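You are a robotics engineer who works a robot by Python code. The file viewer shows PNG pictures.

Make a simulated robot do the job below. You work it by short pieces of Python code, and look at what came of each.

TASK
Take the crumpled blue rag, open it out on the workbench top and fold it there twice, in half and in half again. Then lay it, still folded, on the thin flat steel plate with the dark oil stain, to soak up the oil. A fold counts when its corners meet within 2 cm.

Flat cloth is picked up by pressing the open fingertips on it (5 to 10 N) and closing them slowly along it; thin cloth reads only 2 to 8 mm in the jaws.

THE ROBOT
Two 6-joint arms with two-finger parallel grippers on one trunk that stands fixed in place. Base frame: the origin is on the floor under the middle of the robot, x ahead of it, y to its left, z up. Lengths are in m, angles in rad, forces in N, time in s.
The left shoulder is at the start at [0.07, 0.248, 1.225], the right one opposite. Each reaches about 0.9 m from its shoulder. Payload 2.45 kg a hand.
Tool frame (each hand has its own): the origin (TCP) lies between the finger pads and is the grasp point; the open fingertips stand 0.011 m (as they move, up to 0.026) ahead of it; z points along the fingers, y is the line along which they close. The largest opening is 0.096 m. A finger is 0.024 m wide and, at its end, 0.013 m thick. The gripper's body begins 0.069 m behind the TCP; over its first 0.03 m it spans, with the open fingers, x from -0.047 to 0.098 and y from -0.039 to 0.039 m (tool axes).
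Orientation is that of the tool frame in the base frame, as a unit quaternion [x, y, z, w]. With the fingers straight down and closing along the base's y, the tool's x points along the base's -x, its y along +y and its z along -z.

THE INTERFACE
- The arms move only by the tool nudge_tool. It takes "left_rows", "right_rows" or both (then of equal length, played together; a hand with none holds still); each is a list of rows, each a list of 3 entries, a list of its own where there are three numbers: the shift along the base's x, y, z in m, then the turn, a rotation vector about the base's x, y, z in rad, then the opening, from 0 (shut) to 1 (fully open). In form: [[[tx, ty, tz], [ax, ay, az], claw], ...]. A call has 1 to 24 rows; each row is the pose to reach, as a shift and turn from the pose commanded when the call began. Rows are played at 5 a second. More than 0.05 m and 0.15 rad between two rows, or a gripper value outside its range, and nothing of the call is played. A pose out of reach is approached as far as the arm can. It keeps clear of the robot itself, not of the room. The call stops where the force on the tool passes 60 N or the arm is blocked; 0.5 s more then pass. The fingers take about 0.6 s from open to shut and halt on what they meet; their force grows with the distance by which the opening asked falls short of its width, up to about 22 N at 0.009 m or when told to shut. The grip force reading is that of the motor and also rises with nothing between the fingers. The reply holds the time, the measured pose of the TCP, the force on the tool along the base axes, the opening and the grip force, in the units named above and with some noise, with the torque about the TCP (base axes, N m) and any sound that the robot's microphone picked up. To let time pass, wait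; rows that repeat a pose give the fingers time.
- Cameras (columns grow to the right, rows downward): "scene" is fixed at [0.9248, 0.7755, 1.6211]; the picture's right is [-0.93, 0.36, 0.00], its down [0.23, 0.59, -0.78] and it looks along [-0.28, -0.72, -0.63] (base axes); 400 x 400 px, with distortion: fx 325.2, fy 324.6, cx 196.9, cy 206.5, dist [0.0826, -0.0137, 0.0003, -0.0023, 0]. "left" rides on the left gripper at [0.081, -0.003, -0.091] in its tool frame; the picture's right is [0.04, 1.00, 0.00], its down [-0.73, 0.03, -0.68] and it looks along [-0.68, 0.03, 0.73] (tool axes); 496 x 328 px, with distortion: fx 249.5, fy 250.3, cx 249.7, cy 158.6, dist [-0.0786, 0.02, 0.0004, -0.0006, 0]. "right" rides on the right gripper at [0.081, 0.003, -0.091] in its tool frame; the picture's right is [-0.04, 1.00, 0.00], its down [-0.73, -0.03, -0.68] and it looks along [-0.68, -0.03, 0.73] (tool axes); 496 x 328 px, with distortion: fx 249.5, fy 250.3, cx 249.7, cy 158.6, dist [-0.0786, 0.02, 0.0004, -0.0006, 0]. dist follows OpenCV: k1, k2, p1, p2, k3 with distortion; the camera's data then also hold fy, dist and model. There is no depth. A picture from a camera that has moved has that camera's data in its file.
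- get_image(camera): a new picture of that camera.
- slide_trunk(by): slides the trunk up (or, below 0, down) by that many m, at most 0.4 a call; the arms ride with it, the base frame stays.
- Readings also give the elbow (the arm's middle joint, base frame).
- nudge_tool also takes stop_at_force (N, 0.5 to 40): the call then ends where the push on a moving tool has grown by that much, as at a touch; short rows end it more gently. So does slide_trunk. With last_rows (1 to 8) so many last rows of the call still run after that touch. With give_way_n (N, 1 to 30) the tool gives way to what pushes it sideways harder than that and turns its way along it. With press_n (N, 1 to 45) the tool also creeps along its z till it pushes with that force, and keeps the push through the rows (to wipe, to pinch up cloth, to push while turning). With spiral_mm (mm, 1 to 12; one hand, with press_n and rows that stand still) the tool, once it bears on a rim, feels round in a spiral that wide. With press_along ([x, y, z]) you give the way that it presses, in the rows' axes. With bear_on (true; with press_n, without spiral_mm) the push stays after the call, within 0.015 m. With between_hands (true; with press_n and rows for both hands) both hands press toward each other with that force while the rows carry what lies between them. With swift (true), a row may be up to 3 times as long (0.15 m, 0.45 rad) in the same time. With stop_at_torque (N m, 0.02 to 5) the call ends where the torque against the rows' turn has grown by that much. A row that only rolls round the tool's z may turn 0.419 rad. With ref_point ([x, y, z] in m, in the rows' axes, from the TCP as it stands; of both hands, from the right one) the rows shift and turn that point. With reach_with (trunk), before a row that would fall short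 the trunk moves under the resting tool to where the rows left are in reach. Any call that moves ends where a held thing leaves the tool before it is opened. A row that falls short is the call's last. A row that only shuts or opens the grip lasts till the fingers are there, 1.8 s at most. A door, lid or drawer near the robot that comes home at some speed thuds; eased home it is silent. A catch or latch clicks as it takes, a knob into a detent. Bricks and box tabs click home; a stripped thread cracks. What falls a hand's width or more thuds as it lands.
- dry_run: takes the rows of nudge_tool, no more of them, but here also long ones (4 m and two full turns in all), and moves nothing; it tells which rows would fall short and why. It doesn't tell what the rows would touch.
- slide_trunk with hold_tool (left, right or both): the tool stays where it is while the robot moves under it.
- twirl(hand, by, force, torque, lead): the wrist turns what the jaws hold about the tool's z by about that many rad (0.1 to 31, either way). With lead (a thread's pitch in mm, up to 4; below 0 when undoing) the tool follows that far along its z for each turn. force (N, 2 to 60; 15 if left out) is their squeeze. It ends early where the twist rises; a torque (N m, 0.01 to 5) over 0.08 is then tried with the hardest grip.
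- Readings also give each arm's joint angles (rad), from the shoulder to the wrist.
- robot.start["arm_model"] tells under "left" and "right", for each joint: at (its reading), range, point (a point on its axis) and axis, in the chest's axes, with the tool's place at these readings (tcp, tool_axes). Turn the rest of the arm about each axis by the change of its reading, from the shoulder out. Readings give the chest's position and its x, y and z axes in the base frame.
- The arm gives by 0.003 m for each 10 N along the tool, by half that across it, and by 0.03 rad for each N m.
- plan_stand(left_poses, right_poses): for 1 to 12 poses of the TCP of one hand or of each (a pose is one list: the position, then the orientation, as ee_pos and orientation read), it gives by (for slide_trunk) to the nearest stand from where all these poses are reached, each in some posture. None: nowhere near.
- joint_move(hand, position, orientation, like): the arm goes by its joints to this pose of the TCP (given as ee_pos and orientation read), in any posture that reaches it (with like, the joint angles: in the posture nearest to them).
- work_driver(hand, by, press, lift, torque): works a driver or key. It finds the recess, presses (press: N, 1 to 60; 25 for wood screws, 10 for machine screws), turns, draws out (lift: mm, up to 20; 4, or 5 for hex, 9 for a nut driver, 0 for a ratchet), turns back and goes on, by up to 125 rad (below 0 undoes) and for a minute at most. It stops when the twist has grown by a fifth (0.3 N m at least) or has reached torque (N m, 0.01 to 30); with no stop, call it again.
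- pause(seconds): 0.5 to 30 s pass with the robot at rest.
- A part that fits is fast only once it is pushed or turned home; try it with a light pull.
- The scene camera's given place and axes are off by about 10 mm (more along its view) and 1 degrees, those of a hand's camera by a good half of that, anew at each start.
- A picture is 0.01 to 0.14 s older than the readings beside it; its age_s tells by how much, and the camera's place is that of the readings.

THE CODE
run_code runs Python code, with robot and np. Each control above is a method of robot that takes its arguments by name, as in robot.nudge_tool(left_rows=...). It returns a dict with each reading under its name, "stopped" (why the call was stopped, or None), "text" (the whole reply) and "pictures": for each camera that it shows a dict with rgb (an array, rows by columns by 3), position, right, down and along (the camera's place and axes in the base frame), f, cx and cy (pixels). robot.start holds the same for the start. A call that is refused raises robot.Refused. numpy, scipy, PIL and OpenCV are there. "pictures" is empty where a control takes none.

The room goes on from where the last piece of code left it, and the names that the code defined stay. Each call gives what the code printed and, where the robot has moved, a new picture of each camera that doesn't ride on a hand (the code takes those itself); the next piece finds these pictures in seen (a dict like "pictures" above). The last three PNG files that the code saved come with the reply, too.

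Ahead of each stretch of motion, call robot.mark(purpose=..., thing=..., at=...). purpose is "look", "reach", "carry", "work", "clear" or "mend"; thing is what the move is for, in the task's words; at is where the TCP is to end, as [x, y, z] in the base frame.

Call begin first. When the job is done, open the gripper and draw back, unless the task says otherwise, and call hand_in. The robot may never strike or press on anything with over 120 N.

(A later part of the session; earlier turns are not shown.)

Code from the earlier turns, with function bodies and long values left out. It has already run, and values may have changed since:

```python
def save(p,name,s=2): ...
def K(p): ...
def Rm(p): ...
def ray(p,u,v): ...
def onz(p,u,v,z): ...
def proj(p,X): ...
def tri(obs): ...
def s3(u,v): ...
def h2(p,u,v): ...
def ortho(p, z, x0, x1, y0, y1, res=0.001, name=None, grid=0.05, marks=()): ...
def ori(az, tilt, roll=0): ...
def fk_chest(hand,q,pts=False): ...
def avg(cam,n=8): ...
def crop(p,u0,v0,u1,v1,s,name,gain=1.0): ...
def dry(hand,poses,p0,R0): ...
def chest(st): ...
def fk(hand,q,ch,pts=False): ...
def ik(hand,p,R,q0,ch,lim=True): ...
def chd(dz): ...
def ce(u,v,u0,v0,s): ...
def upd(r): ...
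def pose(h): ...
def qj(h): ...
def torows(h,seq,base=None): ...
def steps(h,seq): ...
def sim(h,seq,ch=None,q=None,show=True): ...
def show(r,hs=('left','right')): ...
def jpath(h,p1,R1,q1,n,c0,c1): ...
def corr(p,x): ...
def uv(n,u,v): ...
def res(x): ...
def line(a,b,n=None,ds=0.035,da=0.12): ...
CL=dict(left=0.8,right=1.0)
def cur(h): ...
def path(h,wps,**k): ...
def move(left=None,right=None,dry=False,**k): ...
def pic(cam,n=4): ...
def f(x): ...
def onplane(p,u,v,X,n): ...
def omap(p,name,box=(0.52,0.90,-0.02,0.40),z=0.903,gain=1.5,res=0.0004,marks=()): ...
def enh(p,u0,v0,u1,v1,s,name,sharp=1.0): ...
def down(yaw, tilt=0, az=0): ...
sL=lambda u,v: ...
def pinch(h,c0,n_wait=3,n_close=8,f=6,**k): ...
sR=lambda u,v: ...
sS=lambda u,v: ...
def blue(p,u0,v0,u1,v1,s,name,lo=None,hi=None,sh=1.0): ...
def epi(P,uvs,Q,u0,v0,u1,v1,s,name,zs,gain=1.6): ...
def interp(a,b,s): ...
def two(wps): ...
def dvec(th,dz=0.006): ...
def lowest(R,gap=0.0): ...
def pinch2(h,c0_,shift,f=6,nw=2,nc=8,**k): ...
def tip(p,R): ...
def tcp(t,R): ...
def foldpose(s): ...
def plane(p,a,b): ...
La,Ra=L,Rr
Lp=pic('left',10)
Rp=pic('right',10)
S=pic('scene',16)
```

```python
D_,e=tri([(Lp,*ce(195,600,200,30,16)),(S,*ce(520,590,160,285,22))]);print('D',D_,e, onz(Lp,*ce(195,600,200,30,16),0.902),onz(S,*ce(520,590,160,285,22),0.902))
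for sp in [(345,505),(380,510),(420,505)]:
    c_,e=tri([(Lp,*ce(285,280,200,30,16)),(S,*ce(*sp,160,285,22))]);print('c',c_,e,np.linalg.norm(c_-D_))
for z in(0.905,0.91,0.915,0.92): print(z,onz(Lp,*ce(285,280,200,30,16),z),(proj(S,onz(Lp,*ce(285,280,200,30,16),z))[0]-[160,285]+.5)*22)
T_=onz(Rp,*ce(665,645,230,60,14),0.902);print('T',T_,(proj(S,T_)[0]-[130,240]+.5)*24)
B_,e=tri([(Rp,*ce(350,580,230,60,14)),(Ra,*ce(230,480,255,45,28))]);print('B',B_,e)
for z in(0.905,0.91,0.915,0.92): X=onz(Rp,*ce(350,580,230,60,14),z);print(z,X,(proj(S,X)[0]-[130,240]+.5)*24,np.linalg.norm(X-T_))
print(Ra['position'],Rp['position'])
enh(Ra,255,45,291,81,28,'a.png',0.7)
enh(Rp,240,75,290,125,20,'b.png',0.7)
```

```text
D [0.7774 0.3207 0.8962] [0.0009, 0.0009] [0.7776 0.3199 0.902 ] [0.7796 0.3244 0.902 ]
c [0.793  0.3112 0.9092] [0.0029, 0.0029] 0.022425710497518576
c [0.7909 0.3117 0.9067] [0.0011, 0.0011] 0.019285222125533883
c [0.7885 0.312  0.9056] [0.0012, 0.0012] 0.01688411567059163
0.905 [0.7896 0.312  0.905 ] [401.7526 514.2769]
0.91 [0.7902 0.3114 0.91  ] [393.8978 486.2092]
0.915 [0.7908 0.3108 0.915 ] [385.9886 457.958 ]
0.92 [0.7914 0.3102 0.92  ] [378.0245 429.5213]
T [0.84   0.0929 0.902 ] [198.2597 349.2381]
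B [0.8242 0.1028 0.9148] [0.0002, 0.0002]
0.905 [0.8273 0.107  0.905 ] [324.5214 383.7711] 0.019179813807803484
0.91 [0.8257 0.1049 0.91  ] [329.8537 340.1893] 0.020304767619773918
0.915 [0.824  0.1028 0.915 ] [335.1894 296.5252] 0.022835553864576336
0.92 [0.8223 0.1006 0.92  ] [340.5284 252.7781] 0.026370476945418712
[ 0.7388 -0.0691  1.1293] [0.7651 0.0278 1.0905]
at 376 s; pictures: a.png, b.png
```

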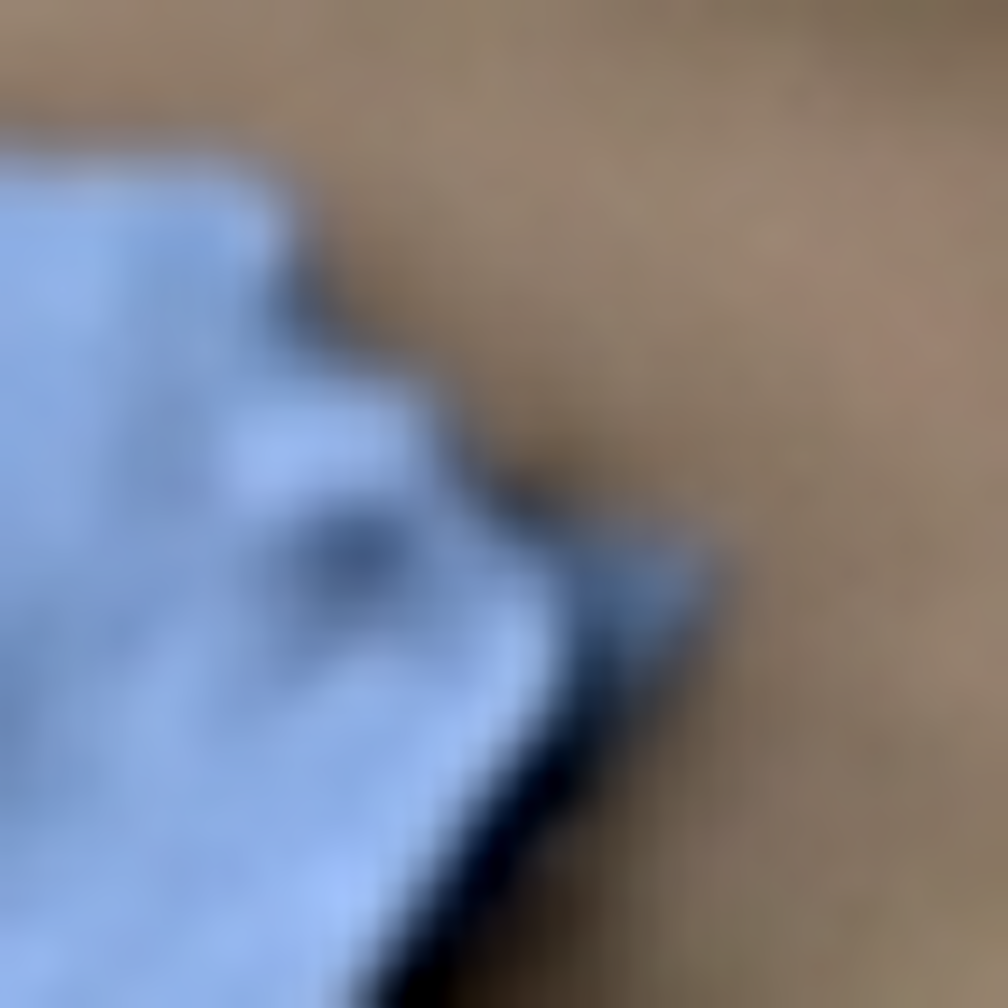

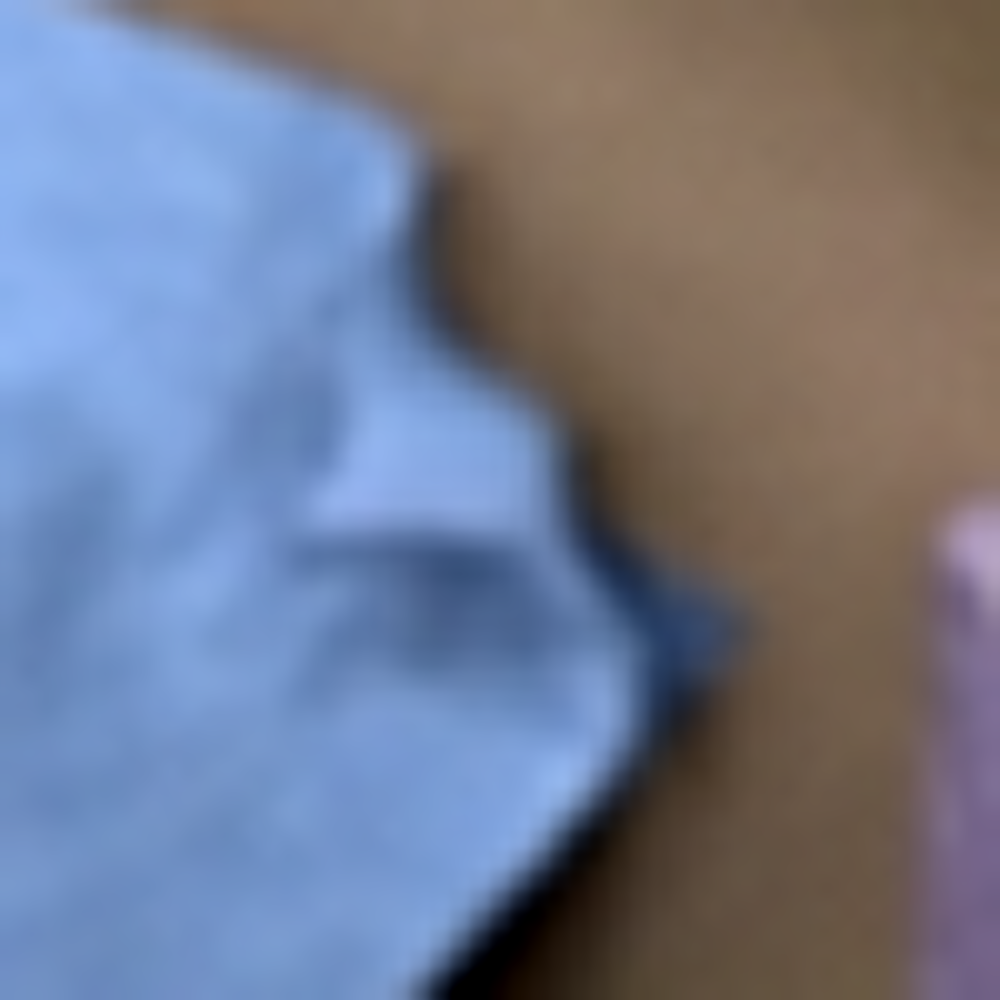

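```python
prs={'P1':((415,140),(275,175)),'notch':((405,290),(280,325)),'P2':((550,420),(432,390)),'P3':((570,520),(480,495)),'P4':((640,650),(562,600)),'apex':((305,525),(225,480)),'T':((750,622),(730,555))}
for k,(a,b) in prs.items():
    X,e=tri([(Rp,*ce(*a,240,75,20)),(Ra,*ce(*b,255,45,28))]);print(k,X,e,onz(Rp,*ce(*a,240,75,20),0.906))
omap(Rp,'mR.png',box=(0.64,0.88,0.02,0.34),z=0.904,gain=1.7,res=0.0003)
omap(Rp,'mR2.png',box=(0.78,0.87,0.06,0.15),z=0.906,gain=1.8,res=0.0001)
for az,t in [(58,60),(58,55),(52,55),(62,62)]:
    R=ori(az,t,180);M=R.as_matrix();off=0.026*M[:,2]-0.012*M[:,0]
    print(az,t,off)
    sim('right',[(np.array([0.808,0.118,0.904])-off,R,0),(np.array([0.826,0.107,0.904])-off,R,0)])
```

```text
P1 [0.8393 0.1154 0.9103] [0.0012, 0.0012] [0.8424 0.1176 0.906 ]
notch [0.8345 0.1106 0.9096] [0.0014, 0.0014] [0.8375 0.1124 0.906 ]
P2 [0.8347 0.1017 0.9111] [0.0013, 0.0013] [0.8381 0.1038 0.906 ]
P3 [0.8336 0.0991 0.9077] [0.0014, 0.0014] [0.8358 0.0998 0.906 ]
P4 [0.8319 0.0929 0.9075] [0.0016, 0.0016] [0.8341 0.0934 0.906 ]
apex [0.8241 0.1027 0.9152] [0.0, 0.0] [0.8273 0.1066 0.906 ]
T [0.8395 0.0935 0.9003] [0.0011, 0.0011] [0.8384 0.0915 0.906 ]
58 60 [ 0.0088  0.014  -0.0234]
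[0.799 0.104 0.927] [ 1.66 -0.31  0.59  1.4  -0.62  1.41] 
[0.817 0.093 0.927] [ 1.51 -0.28  0.26  1.12 -0.69  1.69] 
58 55 [ 0.0076  0.0122 -0.0247]
[0.8   0.106 0.929] [ 1.64 -0.32  0.49  1.14 -0.63  1.67] 
[0.818 0.095 0.929] [ 1.49 -0.29  0.18  0.91 -0.72  1.89] SHORT 0.004
52 55 [ 0.0089  0.0114 -0.0247]
[0.799 0.107 0.929] [ 1.72 -0.35  0.66  1.3  -0.5   1.58] 
[0.817 0.096 0.929] [ 1.62 -0.32  0.45  1.07 -0.56  1.79] 
62 62 [ 0.0081  0.0153 -0.0228]
[0.8   0.103 0.927] [ 1.59 -0.29  0.47  1.34 -0.71  1.44] 
[0.818 0.092 0.927] [ 1.46 -0.26  0.18  1.14 -0.75  1.65] SHORT 0.006
at 376 s; pictures: mR.png, mR2.png
```

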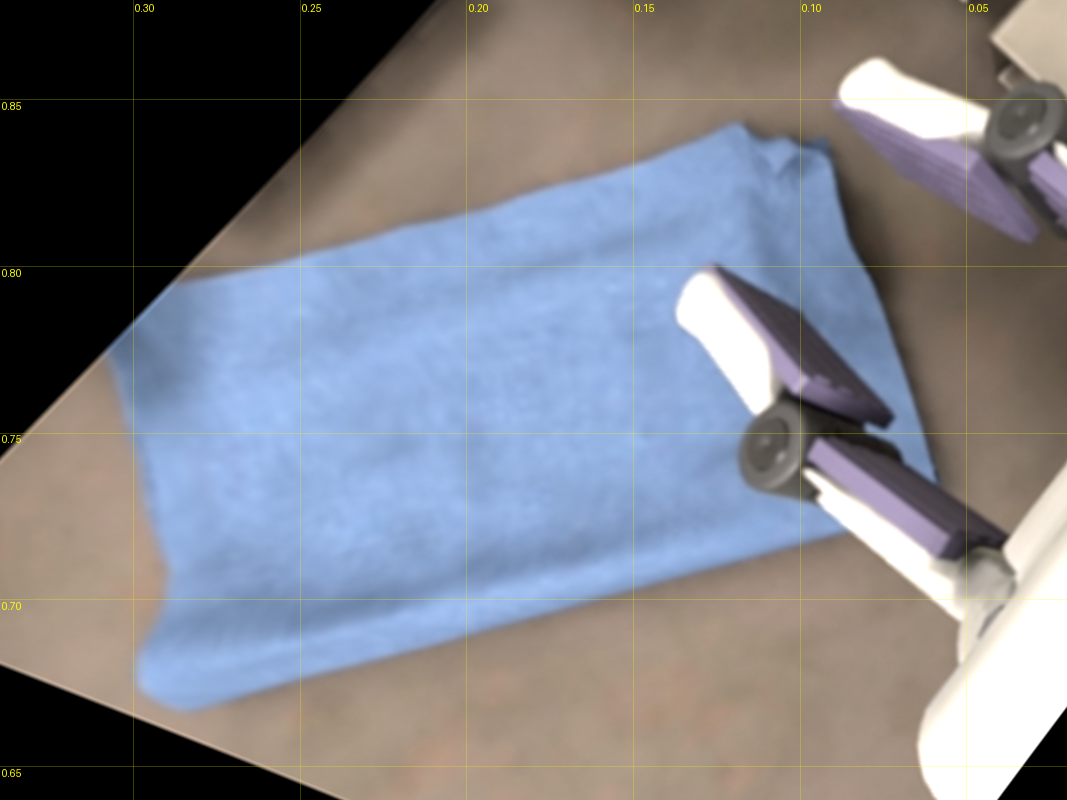

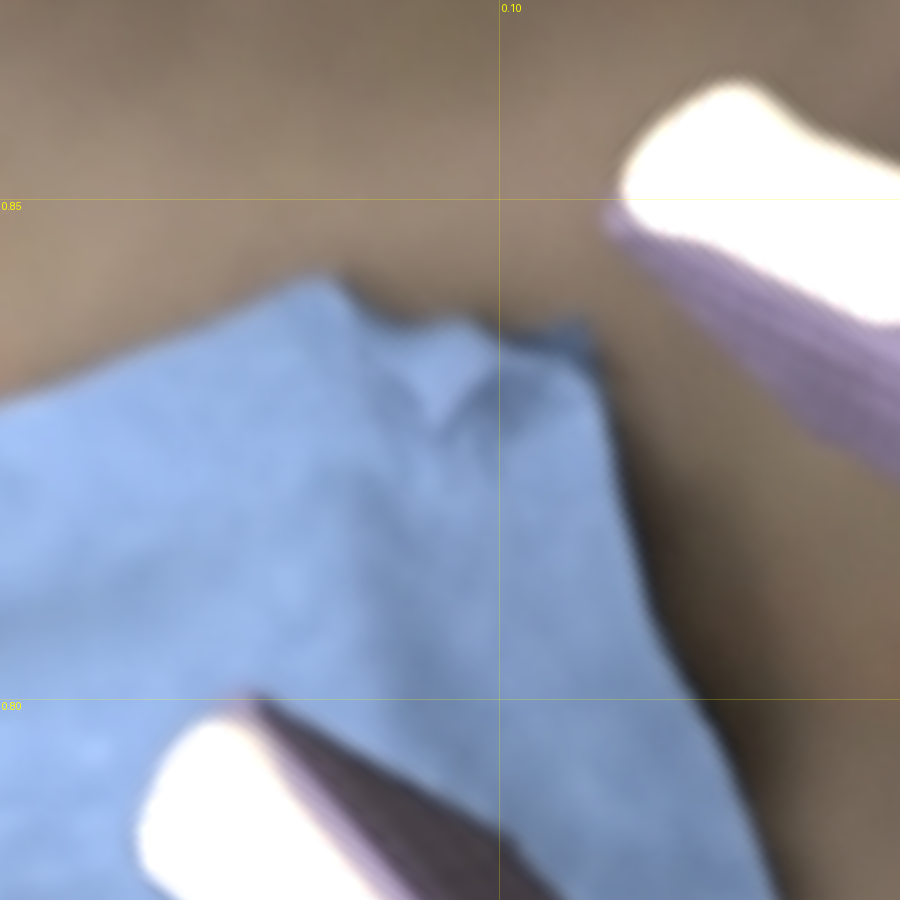

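```python
Rb=ori(56,60,180);M=Rb.as_matrix();offb=0.026*M[:,2]-0.012*M[:,0];ub=M[:,1].copy();print(ub)
cb=np.array([0.811,0.1185,0.904])
p1=cb-offb+[0,0,0.010]
seq=path('right',[(p1+[-0.004,-0.006,0.018],Rb,0.04,3),(p1,Rb,0.04,2)])
ok=move(right=seq+[(cb-offb+0.017*ub,Rb,0.4)],dry=True)
if ok:
    robot.mark(purpose='mend',thing='turned-back corner of the blue rag',at=[float(x) for x in cb-offb])
    move(right=seq)
    Rq=pic('right',6);save(Rq,'R.png');enh(Rq,200,70,300,150,10,'a.png',0.5)
    print(proj(Rq,[[0.8241,0.1027,0.9152],[0.8395,0.0935,0.901]]))
```

```text
[ 0.829  -0.5592  0.    ]
6 [(np.float64(0.0197), 0.0267)] every row is in reach
stopped None t 378.6
right [0.8004, 0.1032, 0.9382] F [-0.4, 0.7, 0.2] gap 0.0047 0.1 q [1.735, -0.326, 0.0, 0.714, 1.513, -0.586, 1.325]
chest [0.0058, 0.0018, 1.1555] []
[[286.7795 138.4363]
 [311.8031 144.5982]]
at 379 s; pictures: scene, R.png, a.png
```

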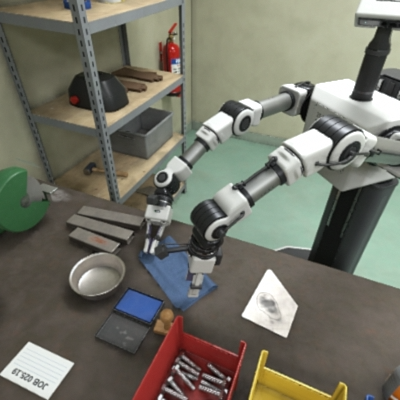

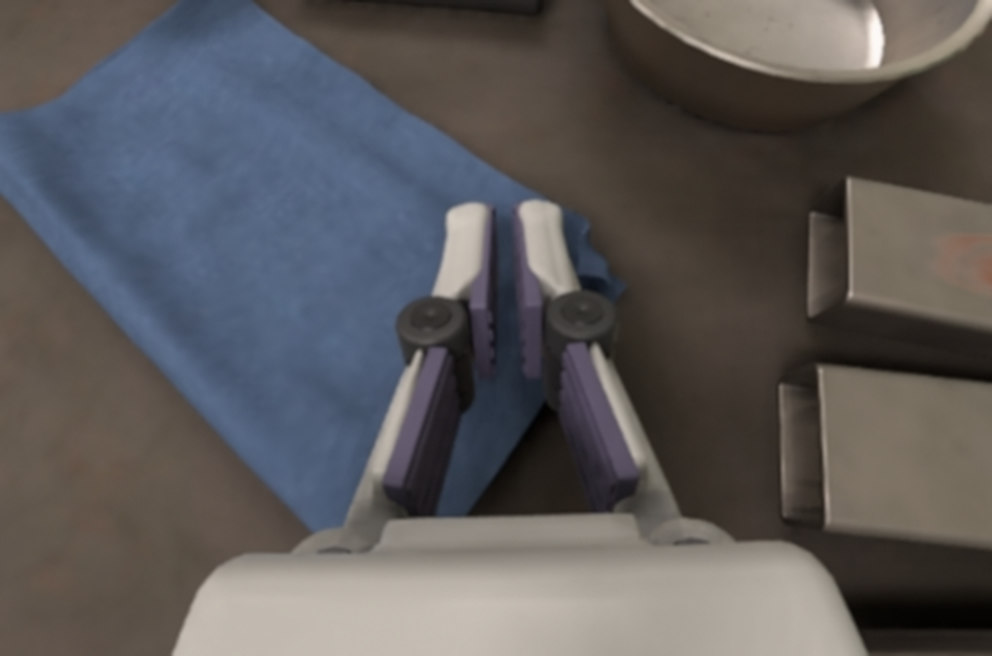

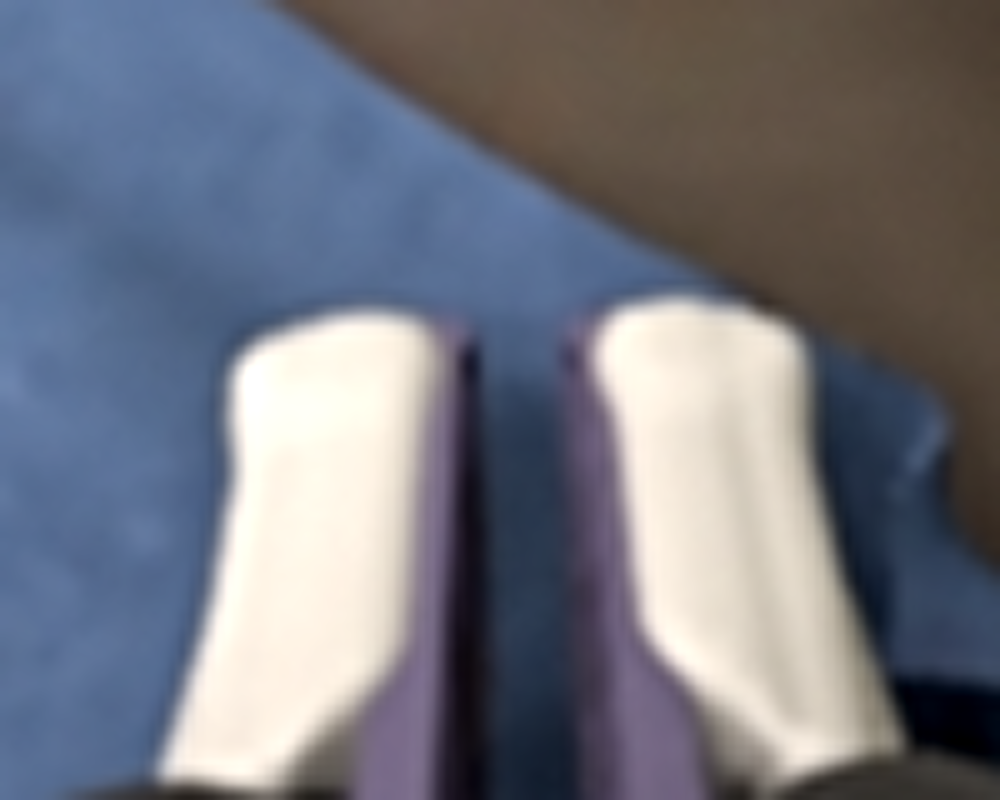

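```python
robot.mark(purpose='mend',thing='turned-back corner of the blue rag',at=[float(x) for x in cb-offb+0.017*ub])
r=upd(robot.nudge_tool(right_rows=[[[0,0,-0.005],[0,0,0],0.04],[[0,0,-0.010],[0,0,0],0.04],[[0,0,-0.014],[0,0,0],0.04]],stop_at_force=2.5));show(r,('right',))
n=7
rows=[[[0,0,0],[0,0,0],0.04]]+[[[float(x) for x in 0.0175*ub*(i+1)/n],[0,0,0],0.04+0.365*(i+1)/n] for i in range(n)]
rows+=[rows[-1]]*3
r=upd(robot.nudge_tool(right_rows=rows,press_n=4,press_along=[0,0,-1]));CL['right']=0.405;show(r,('right',))
Rq=pic('right',6);save(Rq,'R.png');enh(Rq,200,70,320,170,9,'a.png',0.5)
```

```text
stopped stopped in row 3 (right hand): the force on the tool changed by as much as was asked; the commanded pose now lies on the row's line, as far along as the tool got t 380.1
right [0.8018, 0.1027, 0.9248] F [0.1, 0.0, 2.2] gap 0.0047 0.0 q [1.7, -0.321, 0.0, 0.681, 1.504, -0.583, 1.321]
chest [0.0057, 0.0019, 1.1555] []
stopped None t 382.5
right [0.8158, 0.0942, 0.9243] F [-1.2, 0.2, 4.2] gap 0.0391 0.1 q [1.618, -0.293, 0.0, 0.504, 1.33, -0.611, 1.489]
chest [0.0052, 0.0018, 1.1555] []
at 383 s; pictures: scene, R.png, a.png
```

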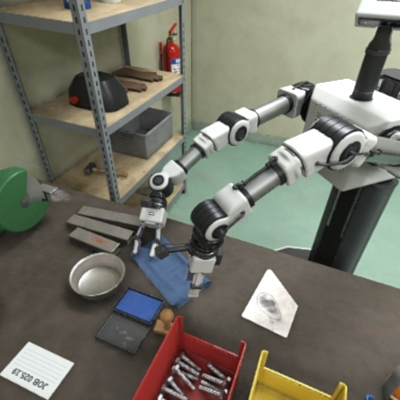

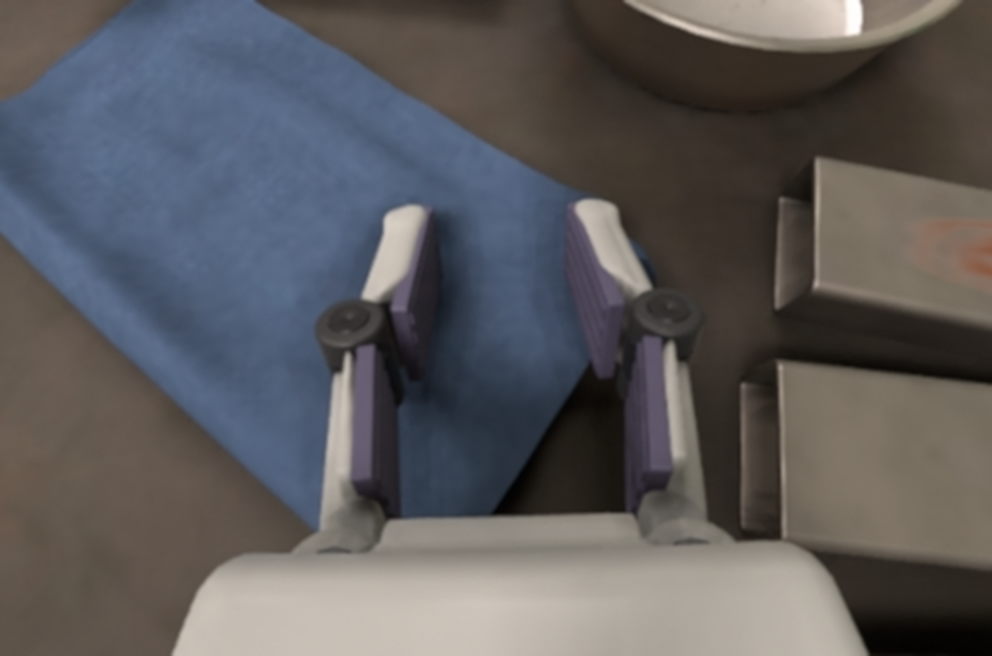

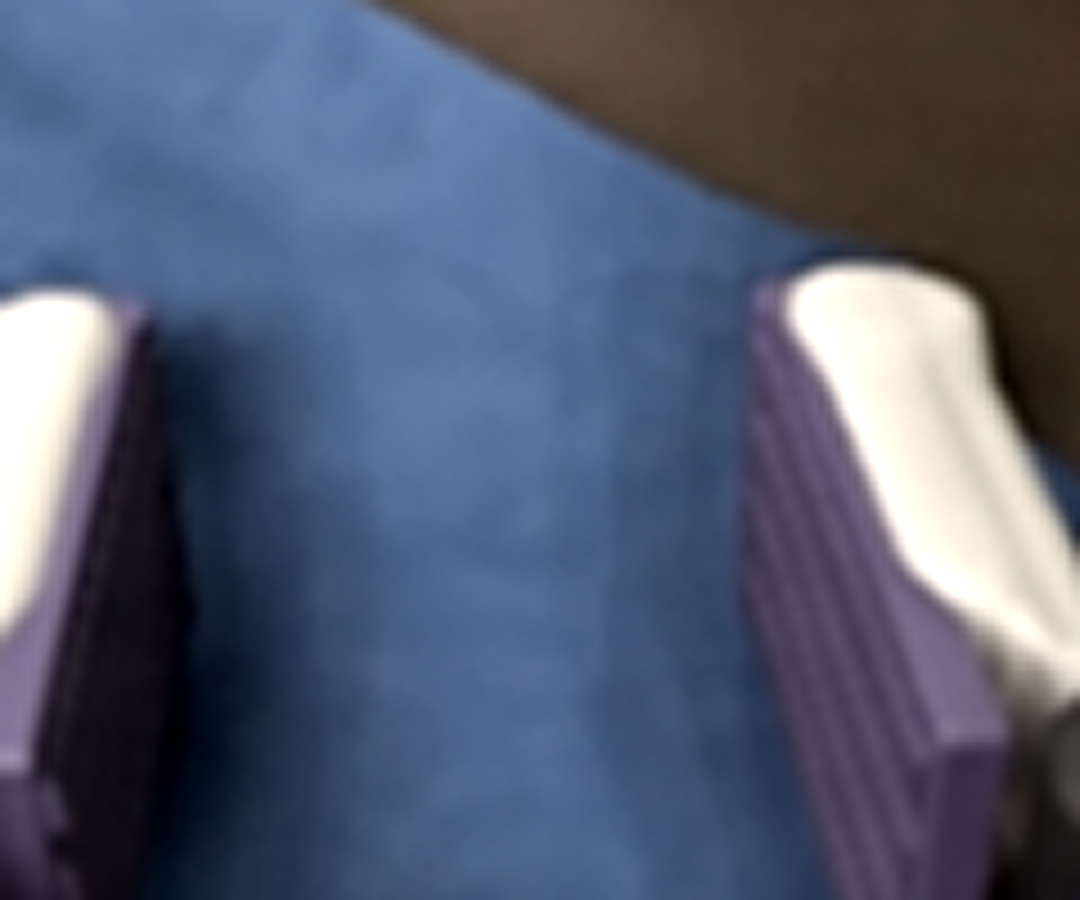

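```python
omap(Rq,'mR.png',box=(0.64,0.88,0.02,0.34),z=0.904,gain=1.7,res=0.0003)
Lq=pic('left',4)
omap(Lq,'mL.png',box=(0.64,0.88,0.02,0.34),z=0.903,gain=1.3,res=0.0003,marks=[(0.7776,0.3199),(0.663,0.282)])
enh(Rq,290,95,350,155,16,'a.png',0.5)
print(onz(Rq,*h2(Rq,645,250),0.905) if False else onz(Rq,322,125,0.905),onz(Rq,328,138,0.903))
```

```text
[0.8602 0.0865 0.905 ] [0.8586 0.0785 0.903 ]
at 383 s; pictures: mR.png, mL.png, a.png
```

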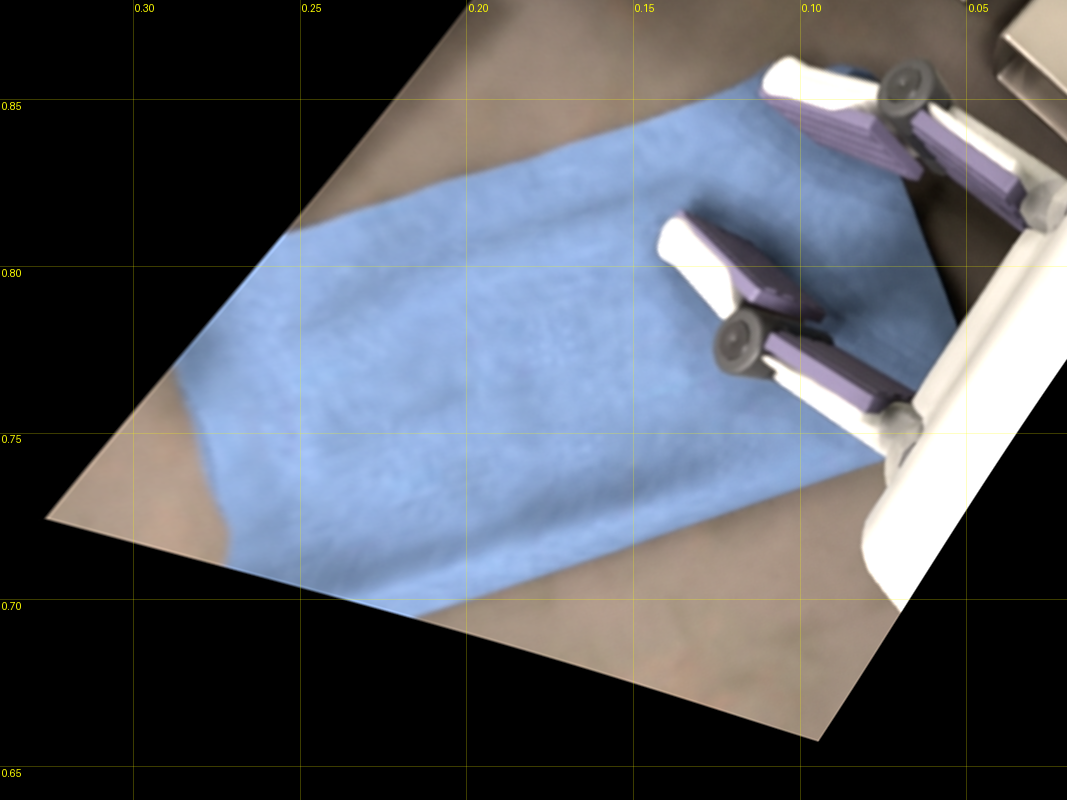

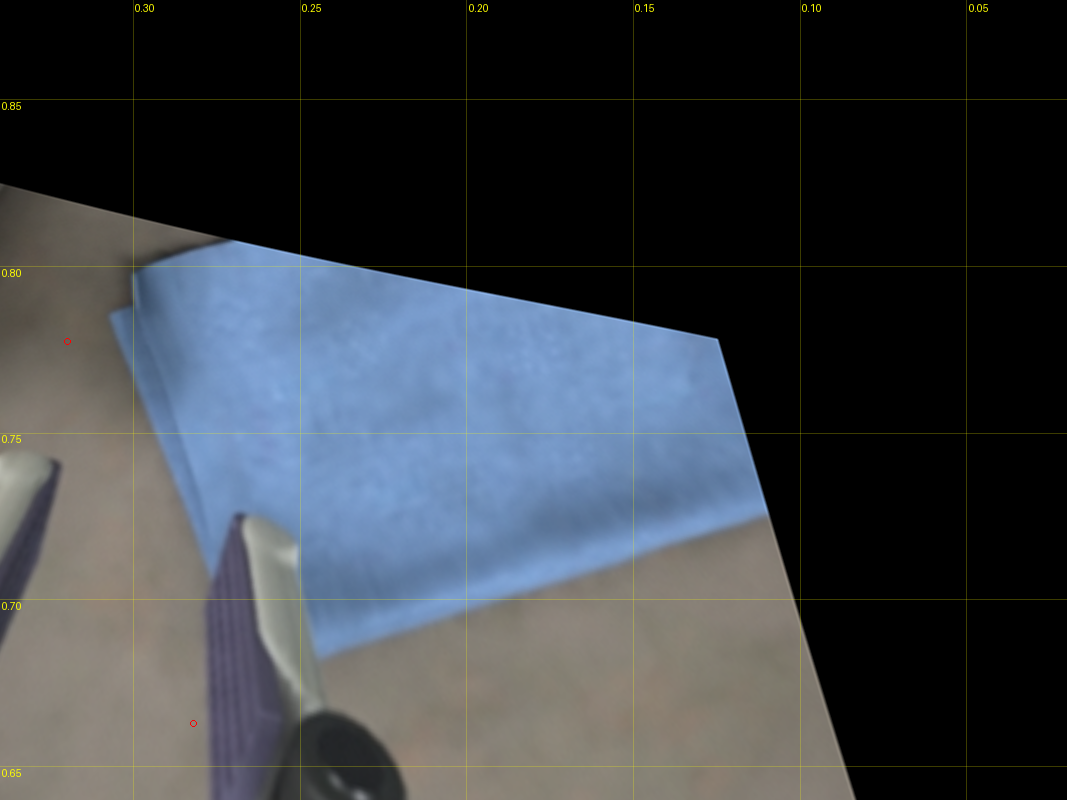

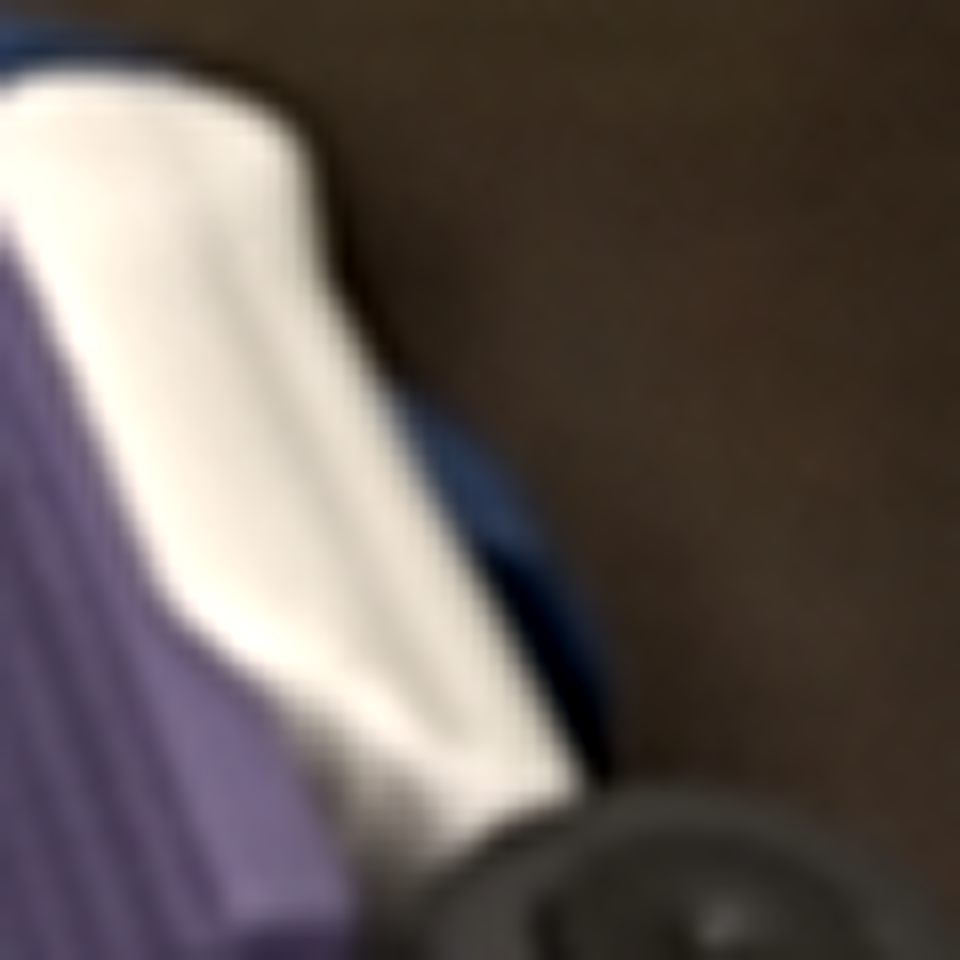

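```python
ax=np.cross(ub,[0,0,1.0])
p0=pose('right')[0]
robot.mark(purpose='mend',thing='turned-back corner of the blue rag',at=[float(x) for x in p0+0.007*ub])
fl=lambda v:[float(x) for x in v]
rows=[[[0,0,0.001],fl(0.04*ax),0.405]]*2
n=4
rows+=[[fl(0.007*ub*(i+1)/n+[0,0,0.001]),fl(0.04*ax),0.405+0.146*(i+1)/n] for i in range(n)]
rows+=[[fl(0.007*ub+[0,0,0.001]),fl(0.04*ax),0.551],[fl(0.007*ub),fl(0.0*ax),0.551]]+[[fl(0.007*ub),fl(-0.02*ax),0.551]]*4
r=upd(robot.nudge_tool(right_rows=rows,press_n=4,press_along=[0,0,-1]));CL['right']=0.551;show(r,('right',))
Rq=pic('right',6);save(Rq,'R.png');enh(Rq,290,85,370,165,12,'a.png',0.5)
Lq=pic('left',4)
omap(Lq,'mL.png',box=(0.64,0.88,0.02,0.34),z=0.903,gain=1.3,res=0.0003,marks=[(0.7776,0.3199),(0.663,0.282)])
```

```text
stopped None t 385.1
right [0.8233, 0.0895, 0.9251] F [-1.2, -1.6, 4.4] gap 0.0534 0.9 q [1.515, -0.278, 0.0, 0.279, 1.134, -0.668, 1.702]
chest [0.0052, 0.0015, 1.1555] []
at 385 s; pictures: scene, R.png, a.png, mL.png
```

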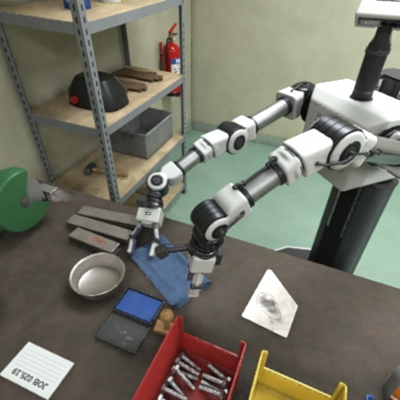

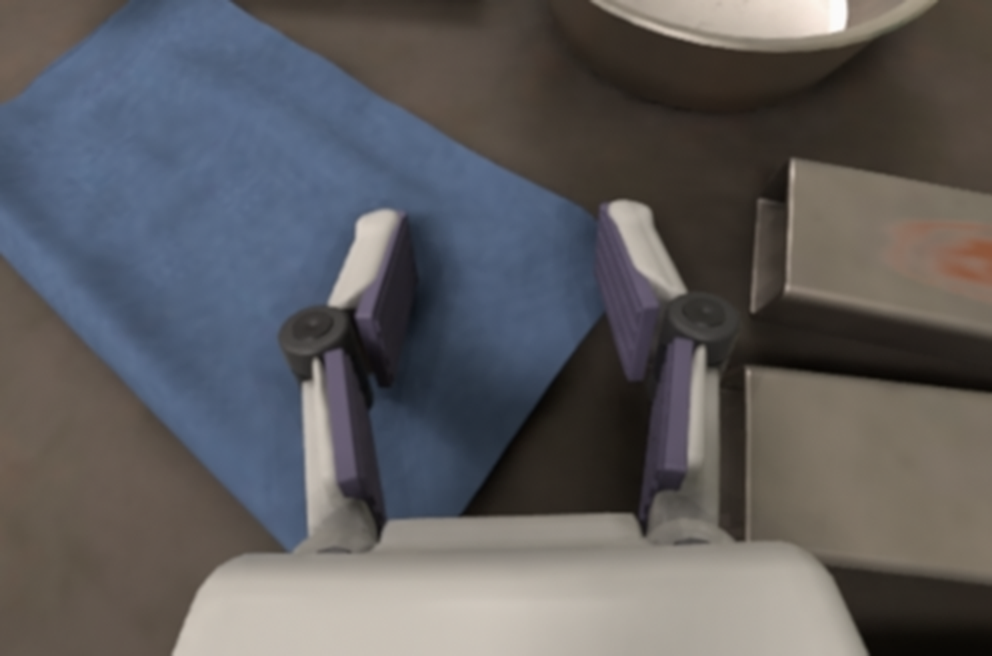

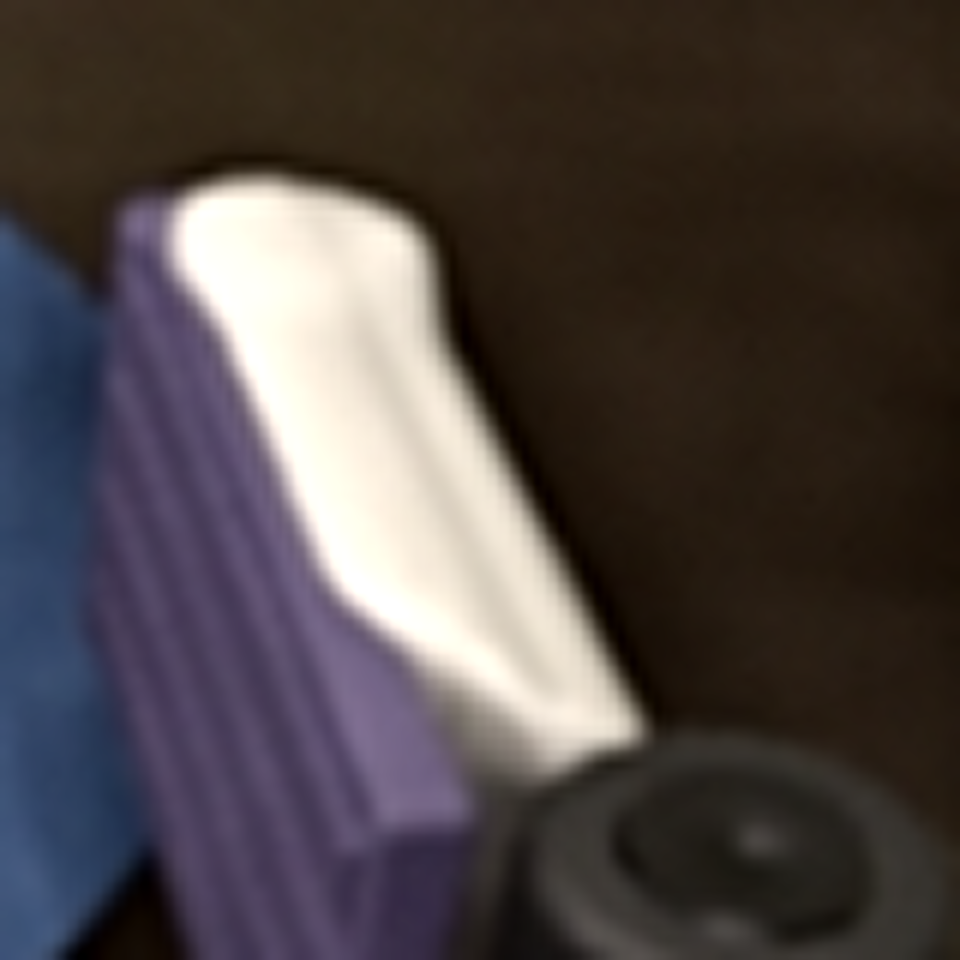

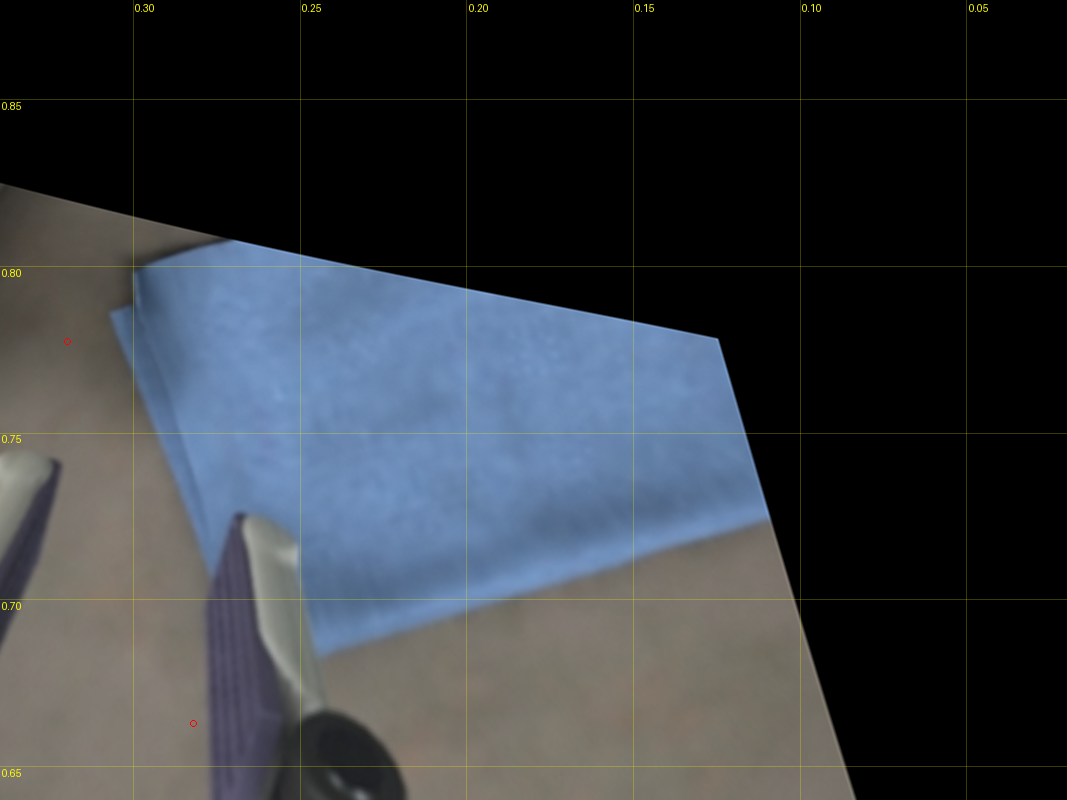

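```python
def offc(R):
    M=R.as_matrix();return 0.026*M[:,2]-0.012*M[:,0]
for az,t,c in [(85,62,(0.745,0.15)),(85,62,(0.695,0.135)),(90,62,(0.695,0.135)),(95,62,(0.695,0.14)),(100,62,(0.695,0.145)),(100,62,(0.745,0.155))]:
    R=ori(az,t,180);print(az,t,c);sim('right',[(np.array([*c,0.902])-offc(R),R,0)])
p0,R0_=pose('right')
Rw=ori(66,60,180)
seq=path('right',[(p0+[-0.002,0,0.015],R0_,0.551,1),(np.array([0.795,0.085,0.965]),Rw,0.55,2)])
if move(right=seq,dry=True):
    robot.mark(purpose='reach',thing='middle of the blue rag, to hold it down',at=[0.745,0.135,0.925])
    move(right=seq)
    Rq=pic('right',8);save(Rq,'R.png')
    u,v=proj(Rq,[0.858,0.08,0.903])[0].astype(int);print(u,v)
    enh(Rq,u-35,v-35,u+25,v+25,16,'a.png',0.5)
    omap(Rq,'mR.png',box=(0.64,0.88,0.02,0.34),z=0.904,gain=1.7,res=0.0003)
```

```text
85 62 (0.745, 0.15)
[0.743 0.133 0.925] [ 1.46 -0.29  0.18  1.13 -1.08  1.47] SHORT 0.007
85 62 (0.695, 0.135)
[0.693 0.118 0.925] [ 1.77 -0.31  0.89  1.45 -1.01  1.02] 
90 62 (0.695, 0.135)
[0.695 0.118 0.925] [ 1.71 -0.3   0.73  1.33 -1.1   1.1 ] 
95 62 (0.695, 0.14)
[0.697 0.123 0.925] [ 1.59 -0.29  0.48  1.2  -1.2   1.23] 
100 62 (0.695, 0.145)
[0.698 0.128 0.925] [ 1.46 -0.29  0.18  1.09 -1.31  1.36] SHORT 0.007
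100 62 (0.745, 0.155)
[0.748 0.138 0.925] [ 1.47 -0.29  0.18  1.11 -1.19  1.37] SHORT 0.043
3 [(np.float64(0.0182), 0.0842)] every row is in reach
stopped None t 386.2
right [0.7926, 0.0852, 0.9612] F [-0.4, 0.8, 0.4] gap 0.0534 0.1 q [1.747, -0.267, 0.0, 0.66, 1.356, -0.787, 1.375]
chest [0.006, 0.0018, 1.1555] []
335 142
at 386 s; pictures: scene, R.png, a.png, mR.png
```

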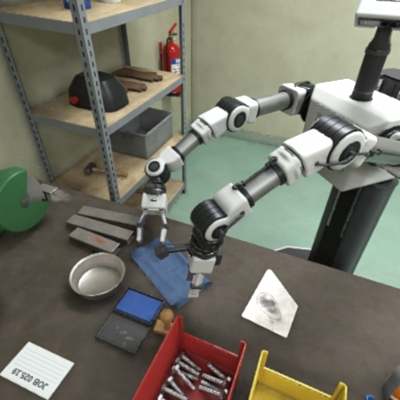

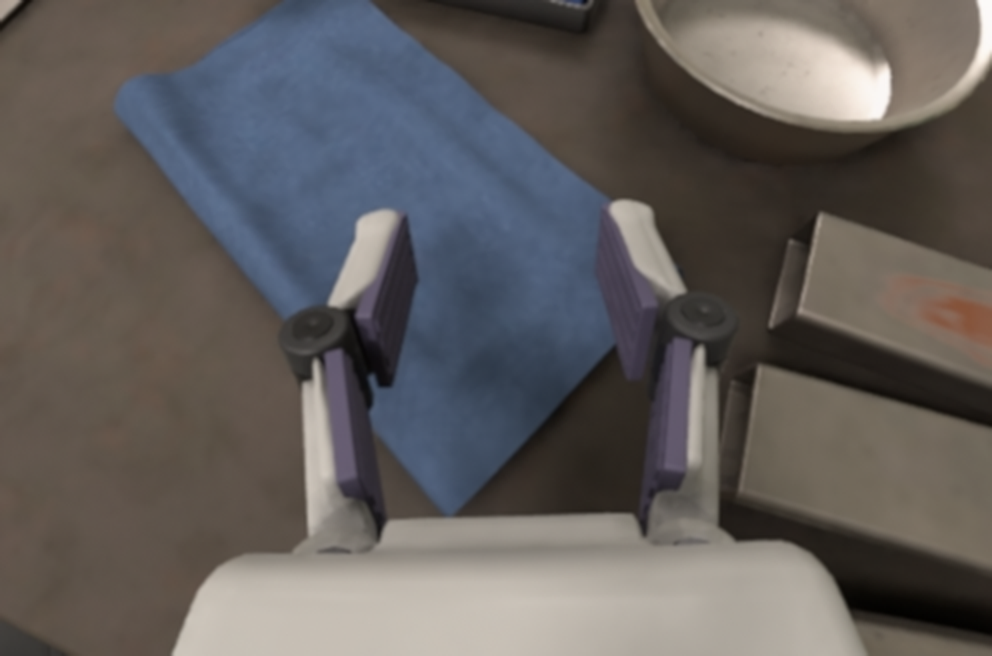

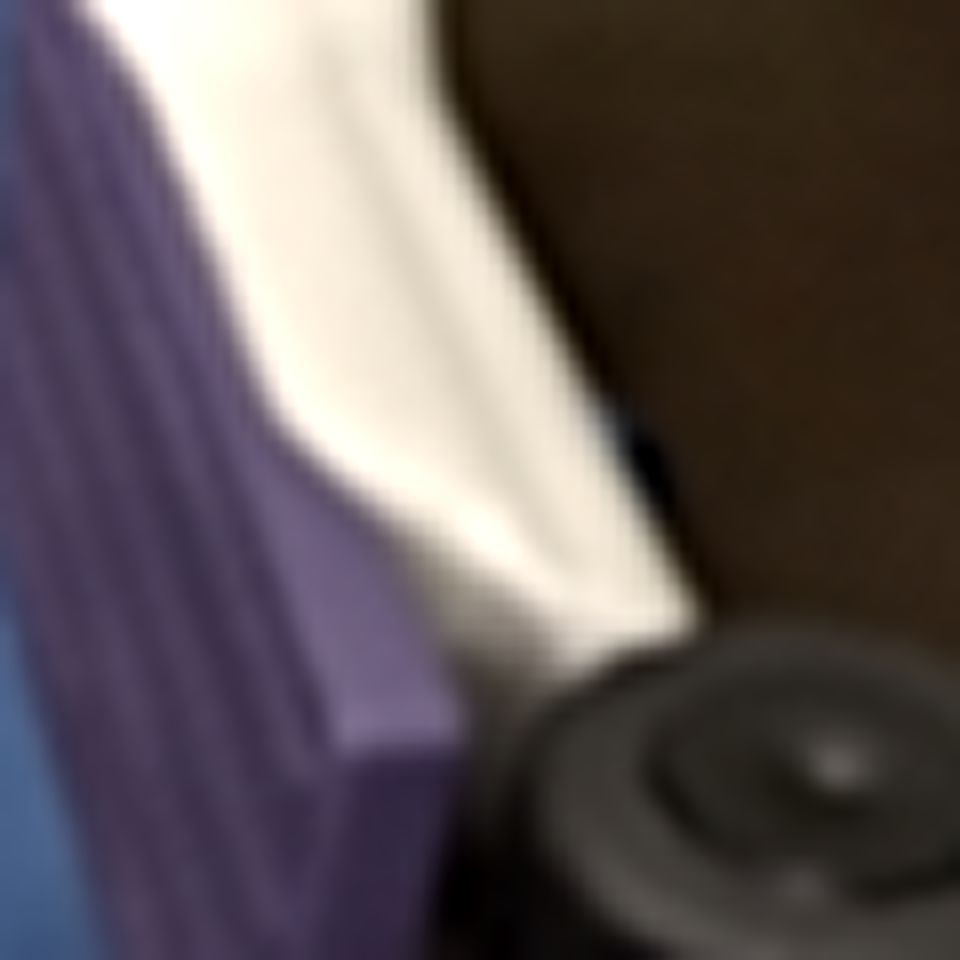

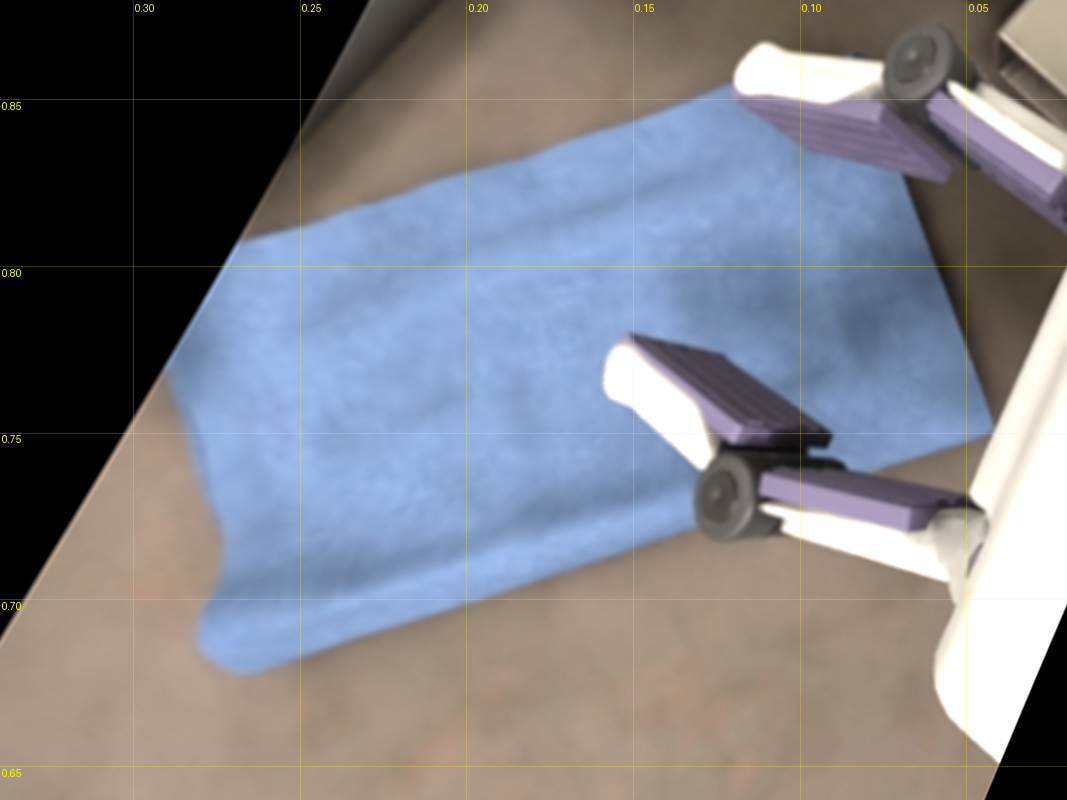

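```python
S=pic('scene',16);enh(S,120,225,170,275,20,'c.png',0.7)
print('right')
for az,t,c in [(80,64,(0.735,0.147)),(82,62,(0.735,0.145)),(88,62,(0.69,0.14)),(92,62,(0.685,0.145)),(92,64,(0.685,0.15)),(95,64,(0.68,0.15))]:
    R=ori(az,t,180);p=np.array([*c,0.902])-offc(R);print(az,t,c,end=' ');sim('right',[(p,R,0)])
    print('   ',robot.dry_run(right_rows=torows('right',[(p,R,0.2)]))['text'][:150])
print('left')
ql=np.array(qj('left'));ql[6]=0.2
for t,az,c in [(15,18,(0.769,0.07)),(15,18,(0.775,0.055)),(15,18,(0.76,0.075)),(12,18,(0.76,0.06)),(20,18,(0.79,0.085)),(15,18,(0.70,0.28))]:
    R=down(18,t,az);p=np.array([*c,0.905])-0.026*R.as_matrix()[:,2];print(t,az,c,end=' ');sim('left',[(p,R,0)],q=ql)
    print('   ',robot.dry_run(left_rows=torows('left',[(pose('left')[0]+[0,0,0.01],down(90,10,0),0.3),(p+[0,0.05,0.05],R,0.2),(p,R,0.2)]))['text'][:200])
```

```text
right
80 64 (0.735, 0.147) [0.732 0.129 0.924] [ 1.65 -0.31  0.64  1.41 -0.96  1.18] 
    every row is in reach
82 62 (0.735, 0.145) [0.733 0.128 0.925] [ 1.63 -0.3   0.55  1.31 -0.99  1.26] 
    every row is in reach
88 62 (0.69, 0.14) [0.689 0.123 0.925] [ 1.75 -0.31  0.84  1.4  -1.05  1.05] 
    every row is in reach
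92 62 (0.685, 0.145) [0.686 0.128 0.925] [ 1.71 -0.31  0.74  1.33 -1.11  1.09] 
    every row is in reach
92 64 (0.685, 0.15) [0.686 0.132 0.924] [ 1.69 -0.31  0.72  1.35 -1.12  1.08] 
    every row is in reach
95 64 (0.68, 0.15) [0.682 0.132 0.924] [ 1.66 -0.31  0.66  1.3  -1.17  1.11] 
    every row is in reach
left
15 18 (0.769, 0.07) [0.763 0.068 0.93 ] [ 1.85 -0.31  0.66 -0.08 -0.96  0.67] 
    every row is in reach
15 18 (0.775, 0.055) [0.769 0.053 0.93 ] [ 1.78 -0.33  0.51 -0.1  -1.04  0.68] 
    left hand would fall short: row 3 (row 3: the arm would meet the other arm; short by 0.02 m and 0.0 rad; the last pose is in reach with the trunk moved by -0.05 m; with reach_with the robot looks for 
15 18 (0.76, 0.075) [0.754 0.073 0.93 ] [ 1.9  -0.32  0.77 -0.07 -0.9   0.66] 
    every row is in reach
12 18 (0.76, 0.06) [0.755 0.058 0.93 ] [ 1.83 -0.32  0.61 -0.05 -1.03  0.65] 
    every row is in reach
20 18 (0.79, 0.085) [0.782 0.082 0.929] [ 1.83 -0.3   0.66 -0.16 -0.88  0.7 ] 
    every row is in reach
15 18 (0.7, 0.28) [0.694 0.278 0.93 ] [ 2.14  0.03  1.38 -0.18 -0.52  0.43] 
    every row is in reach
at 386 s; pictures: scene, c.png
```

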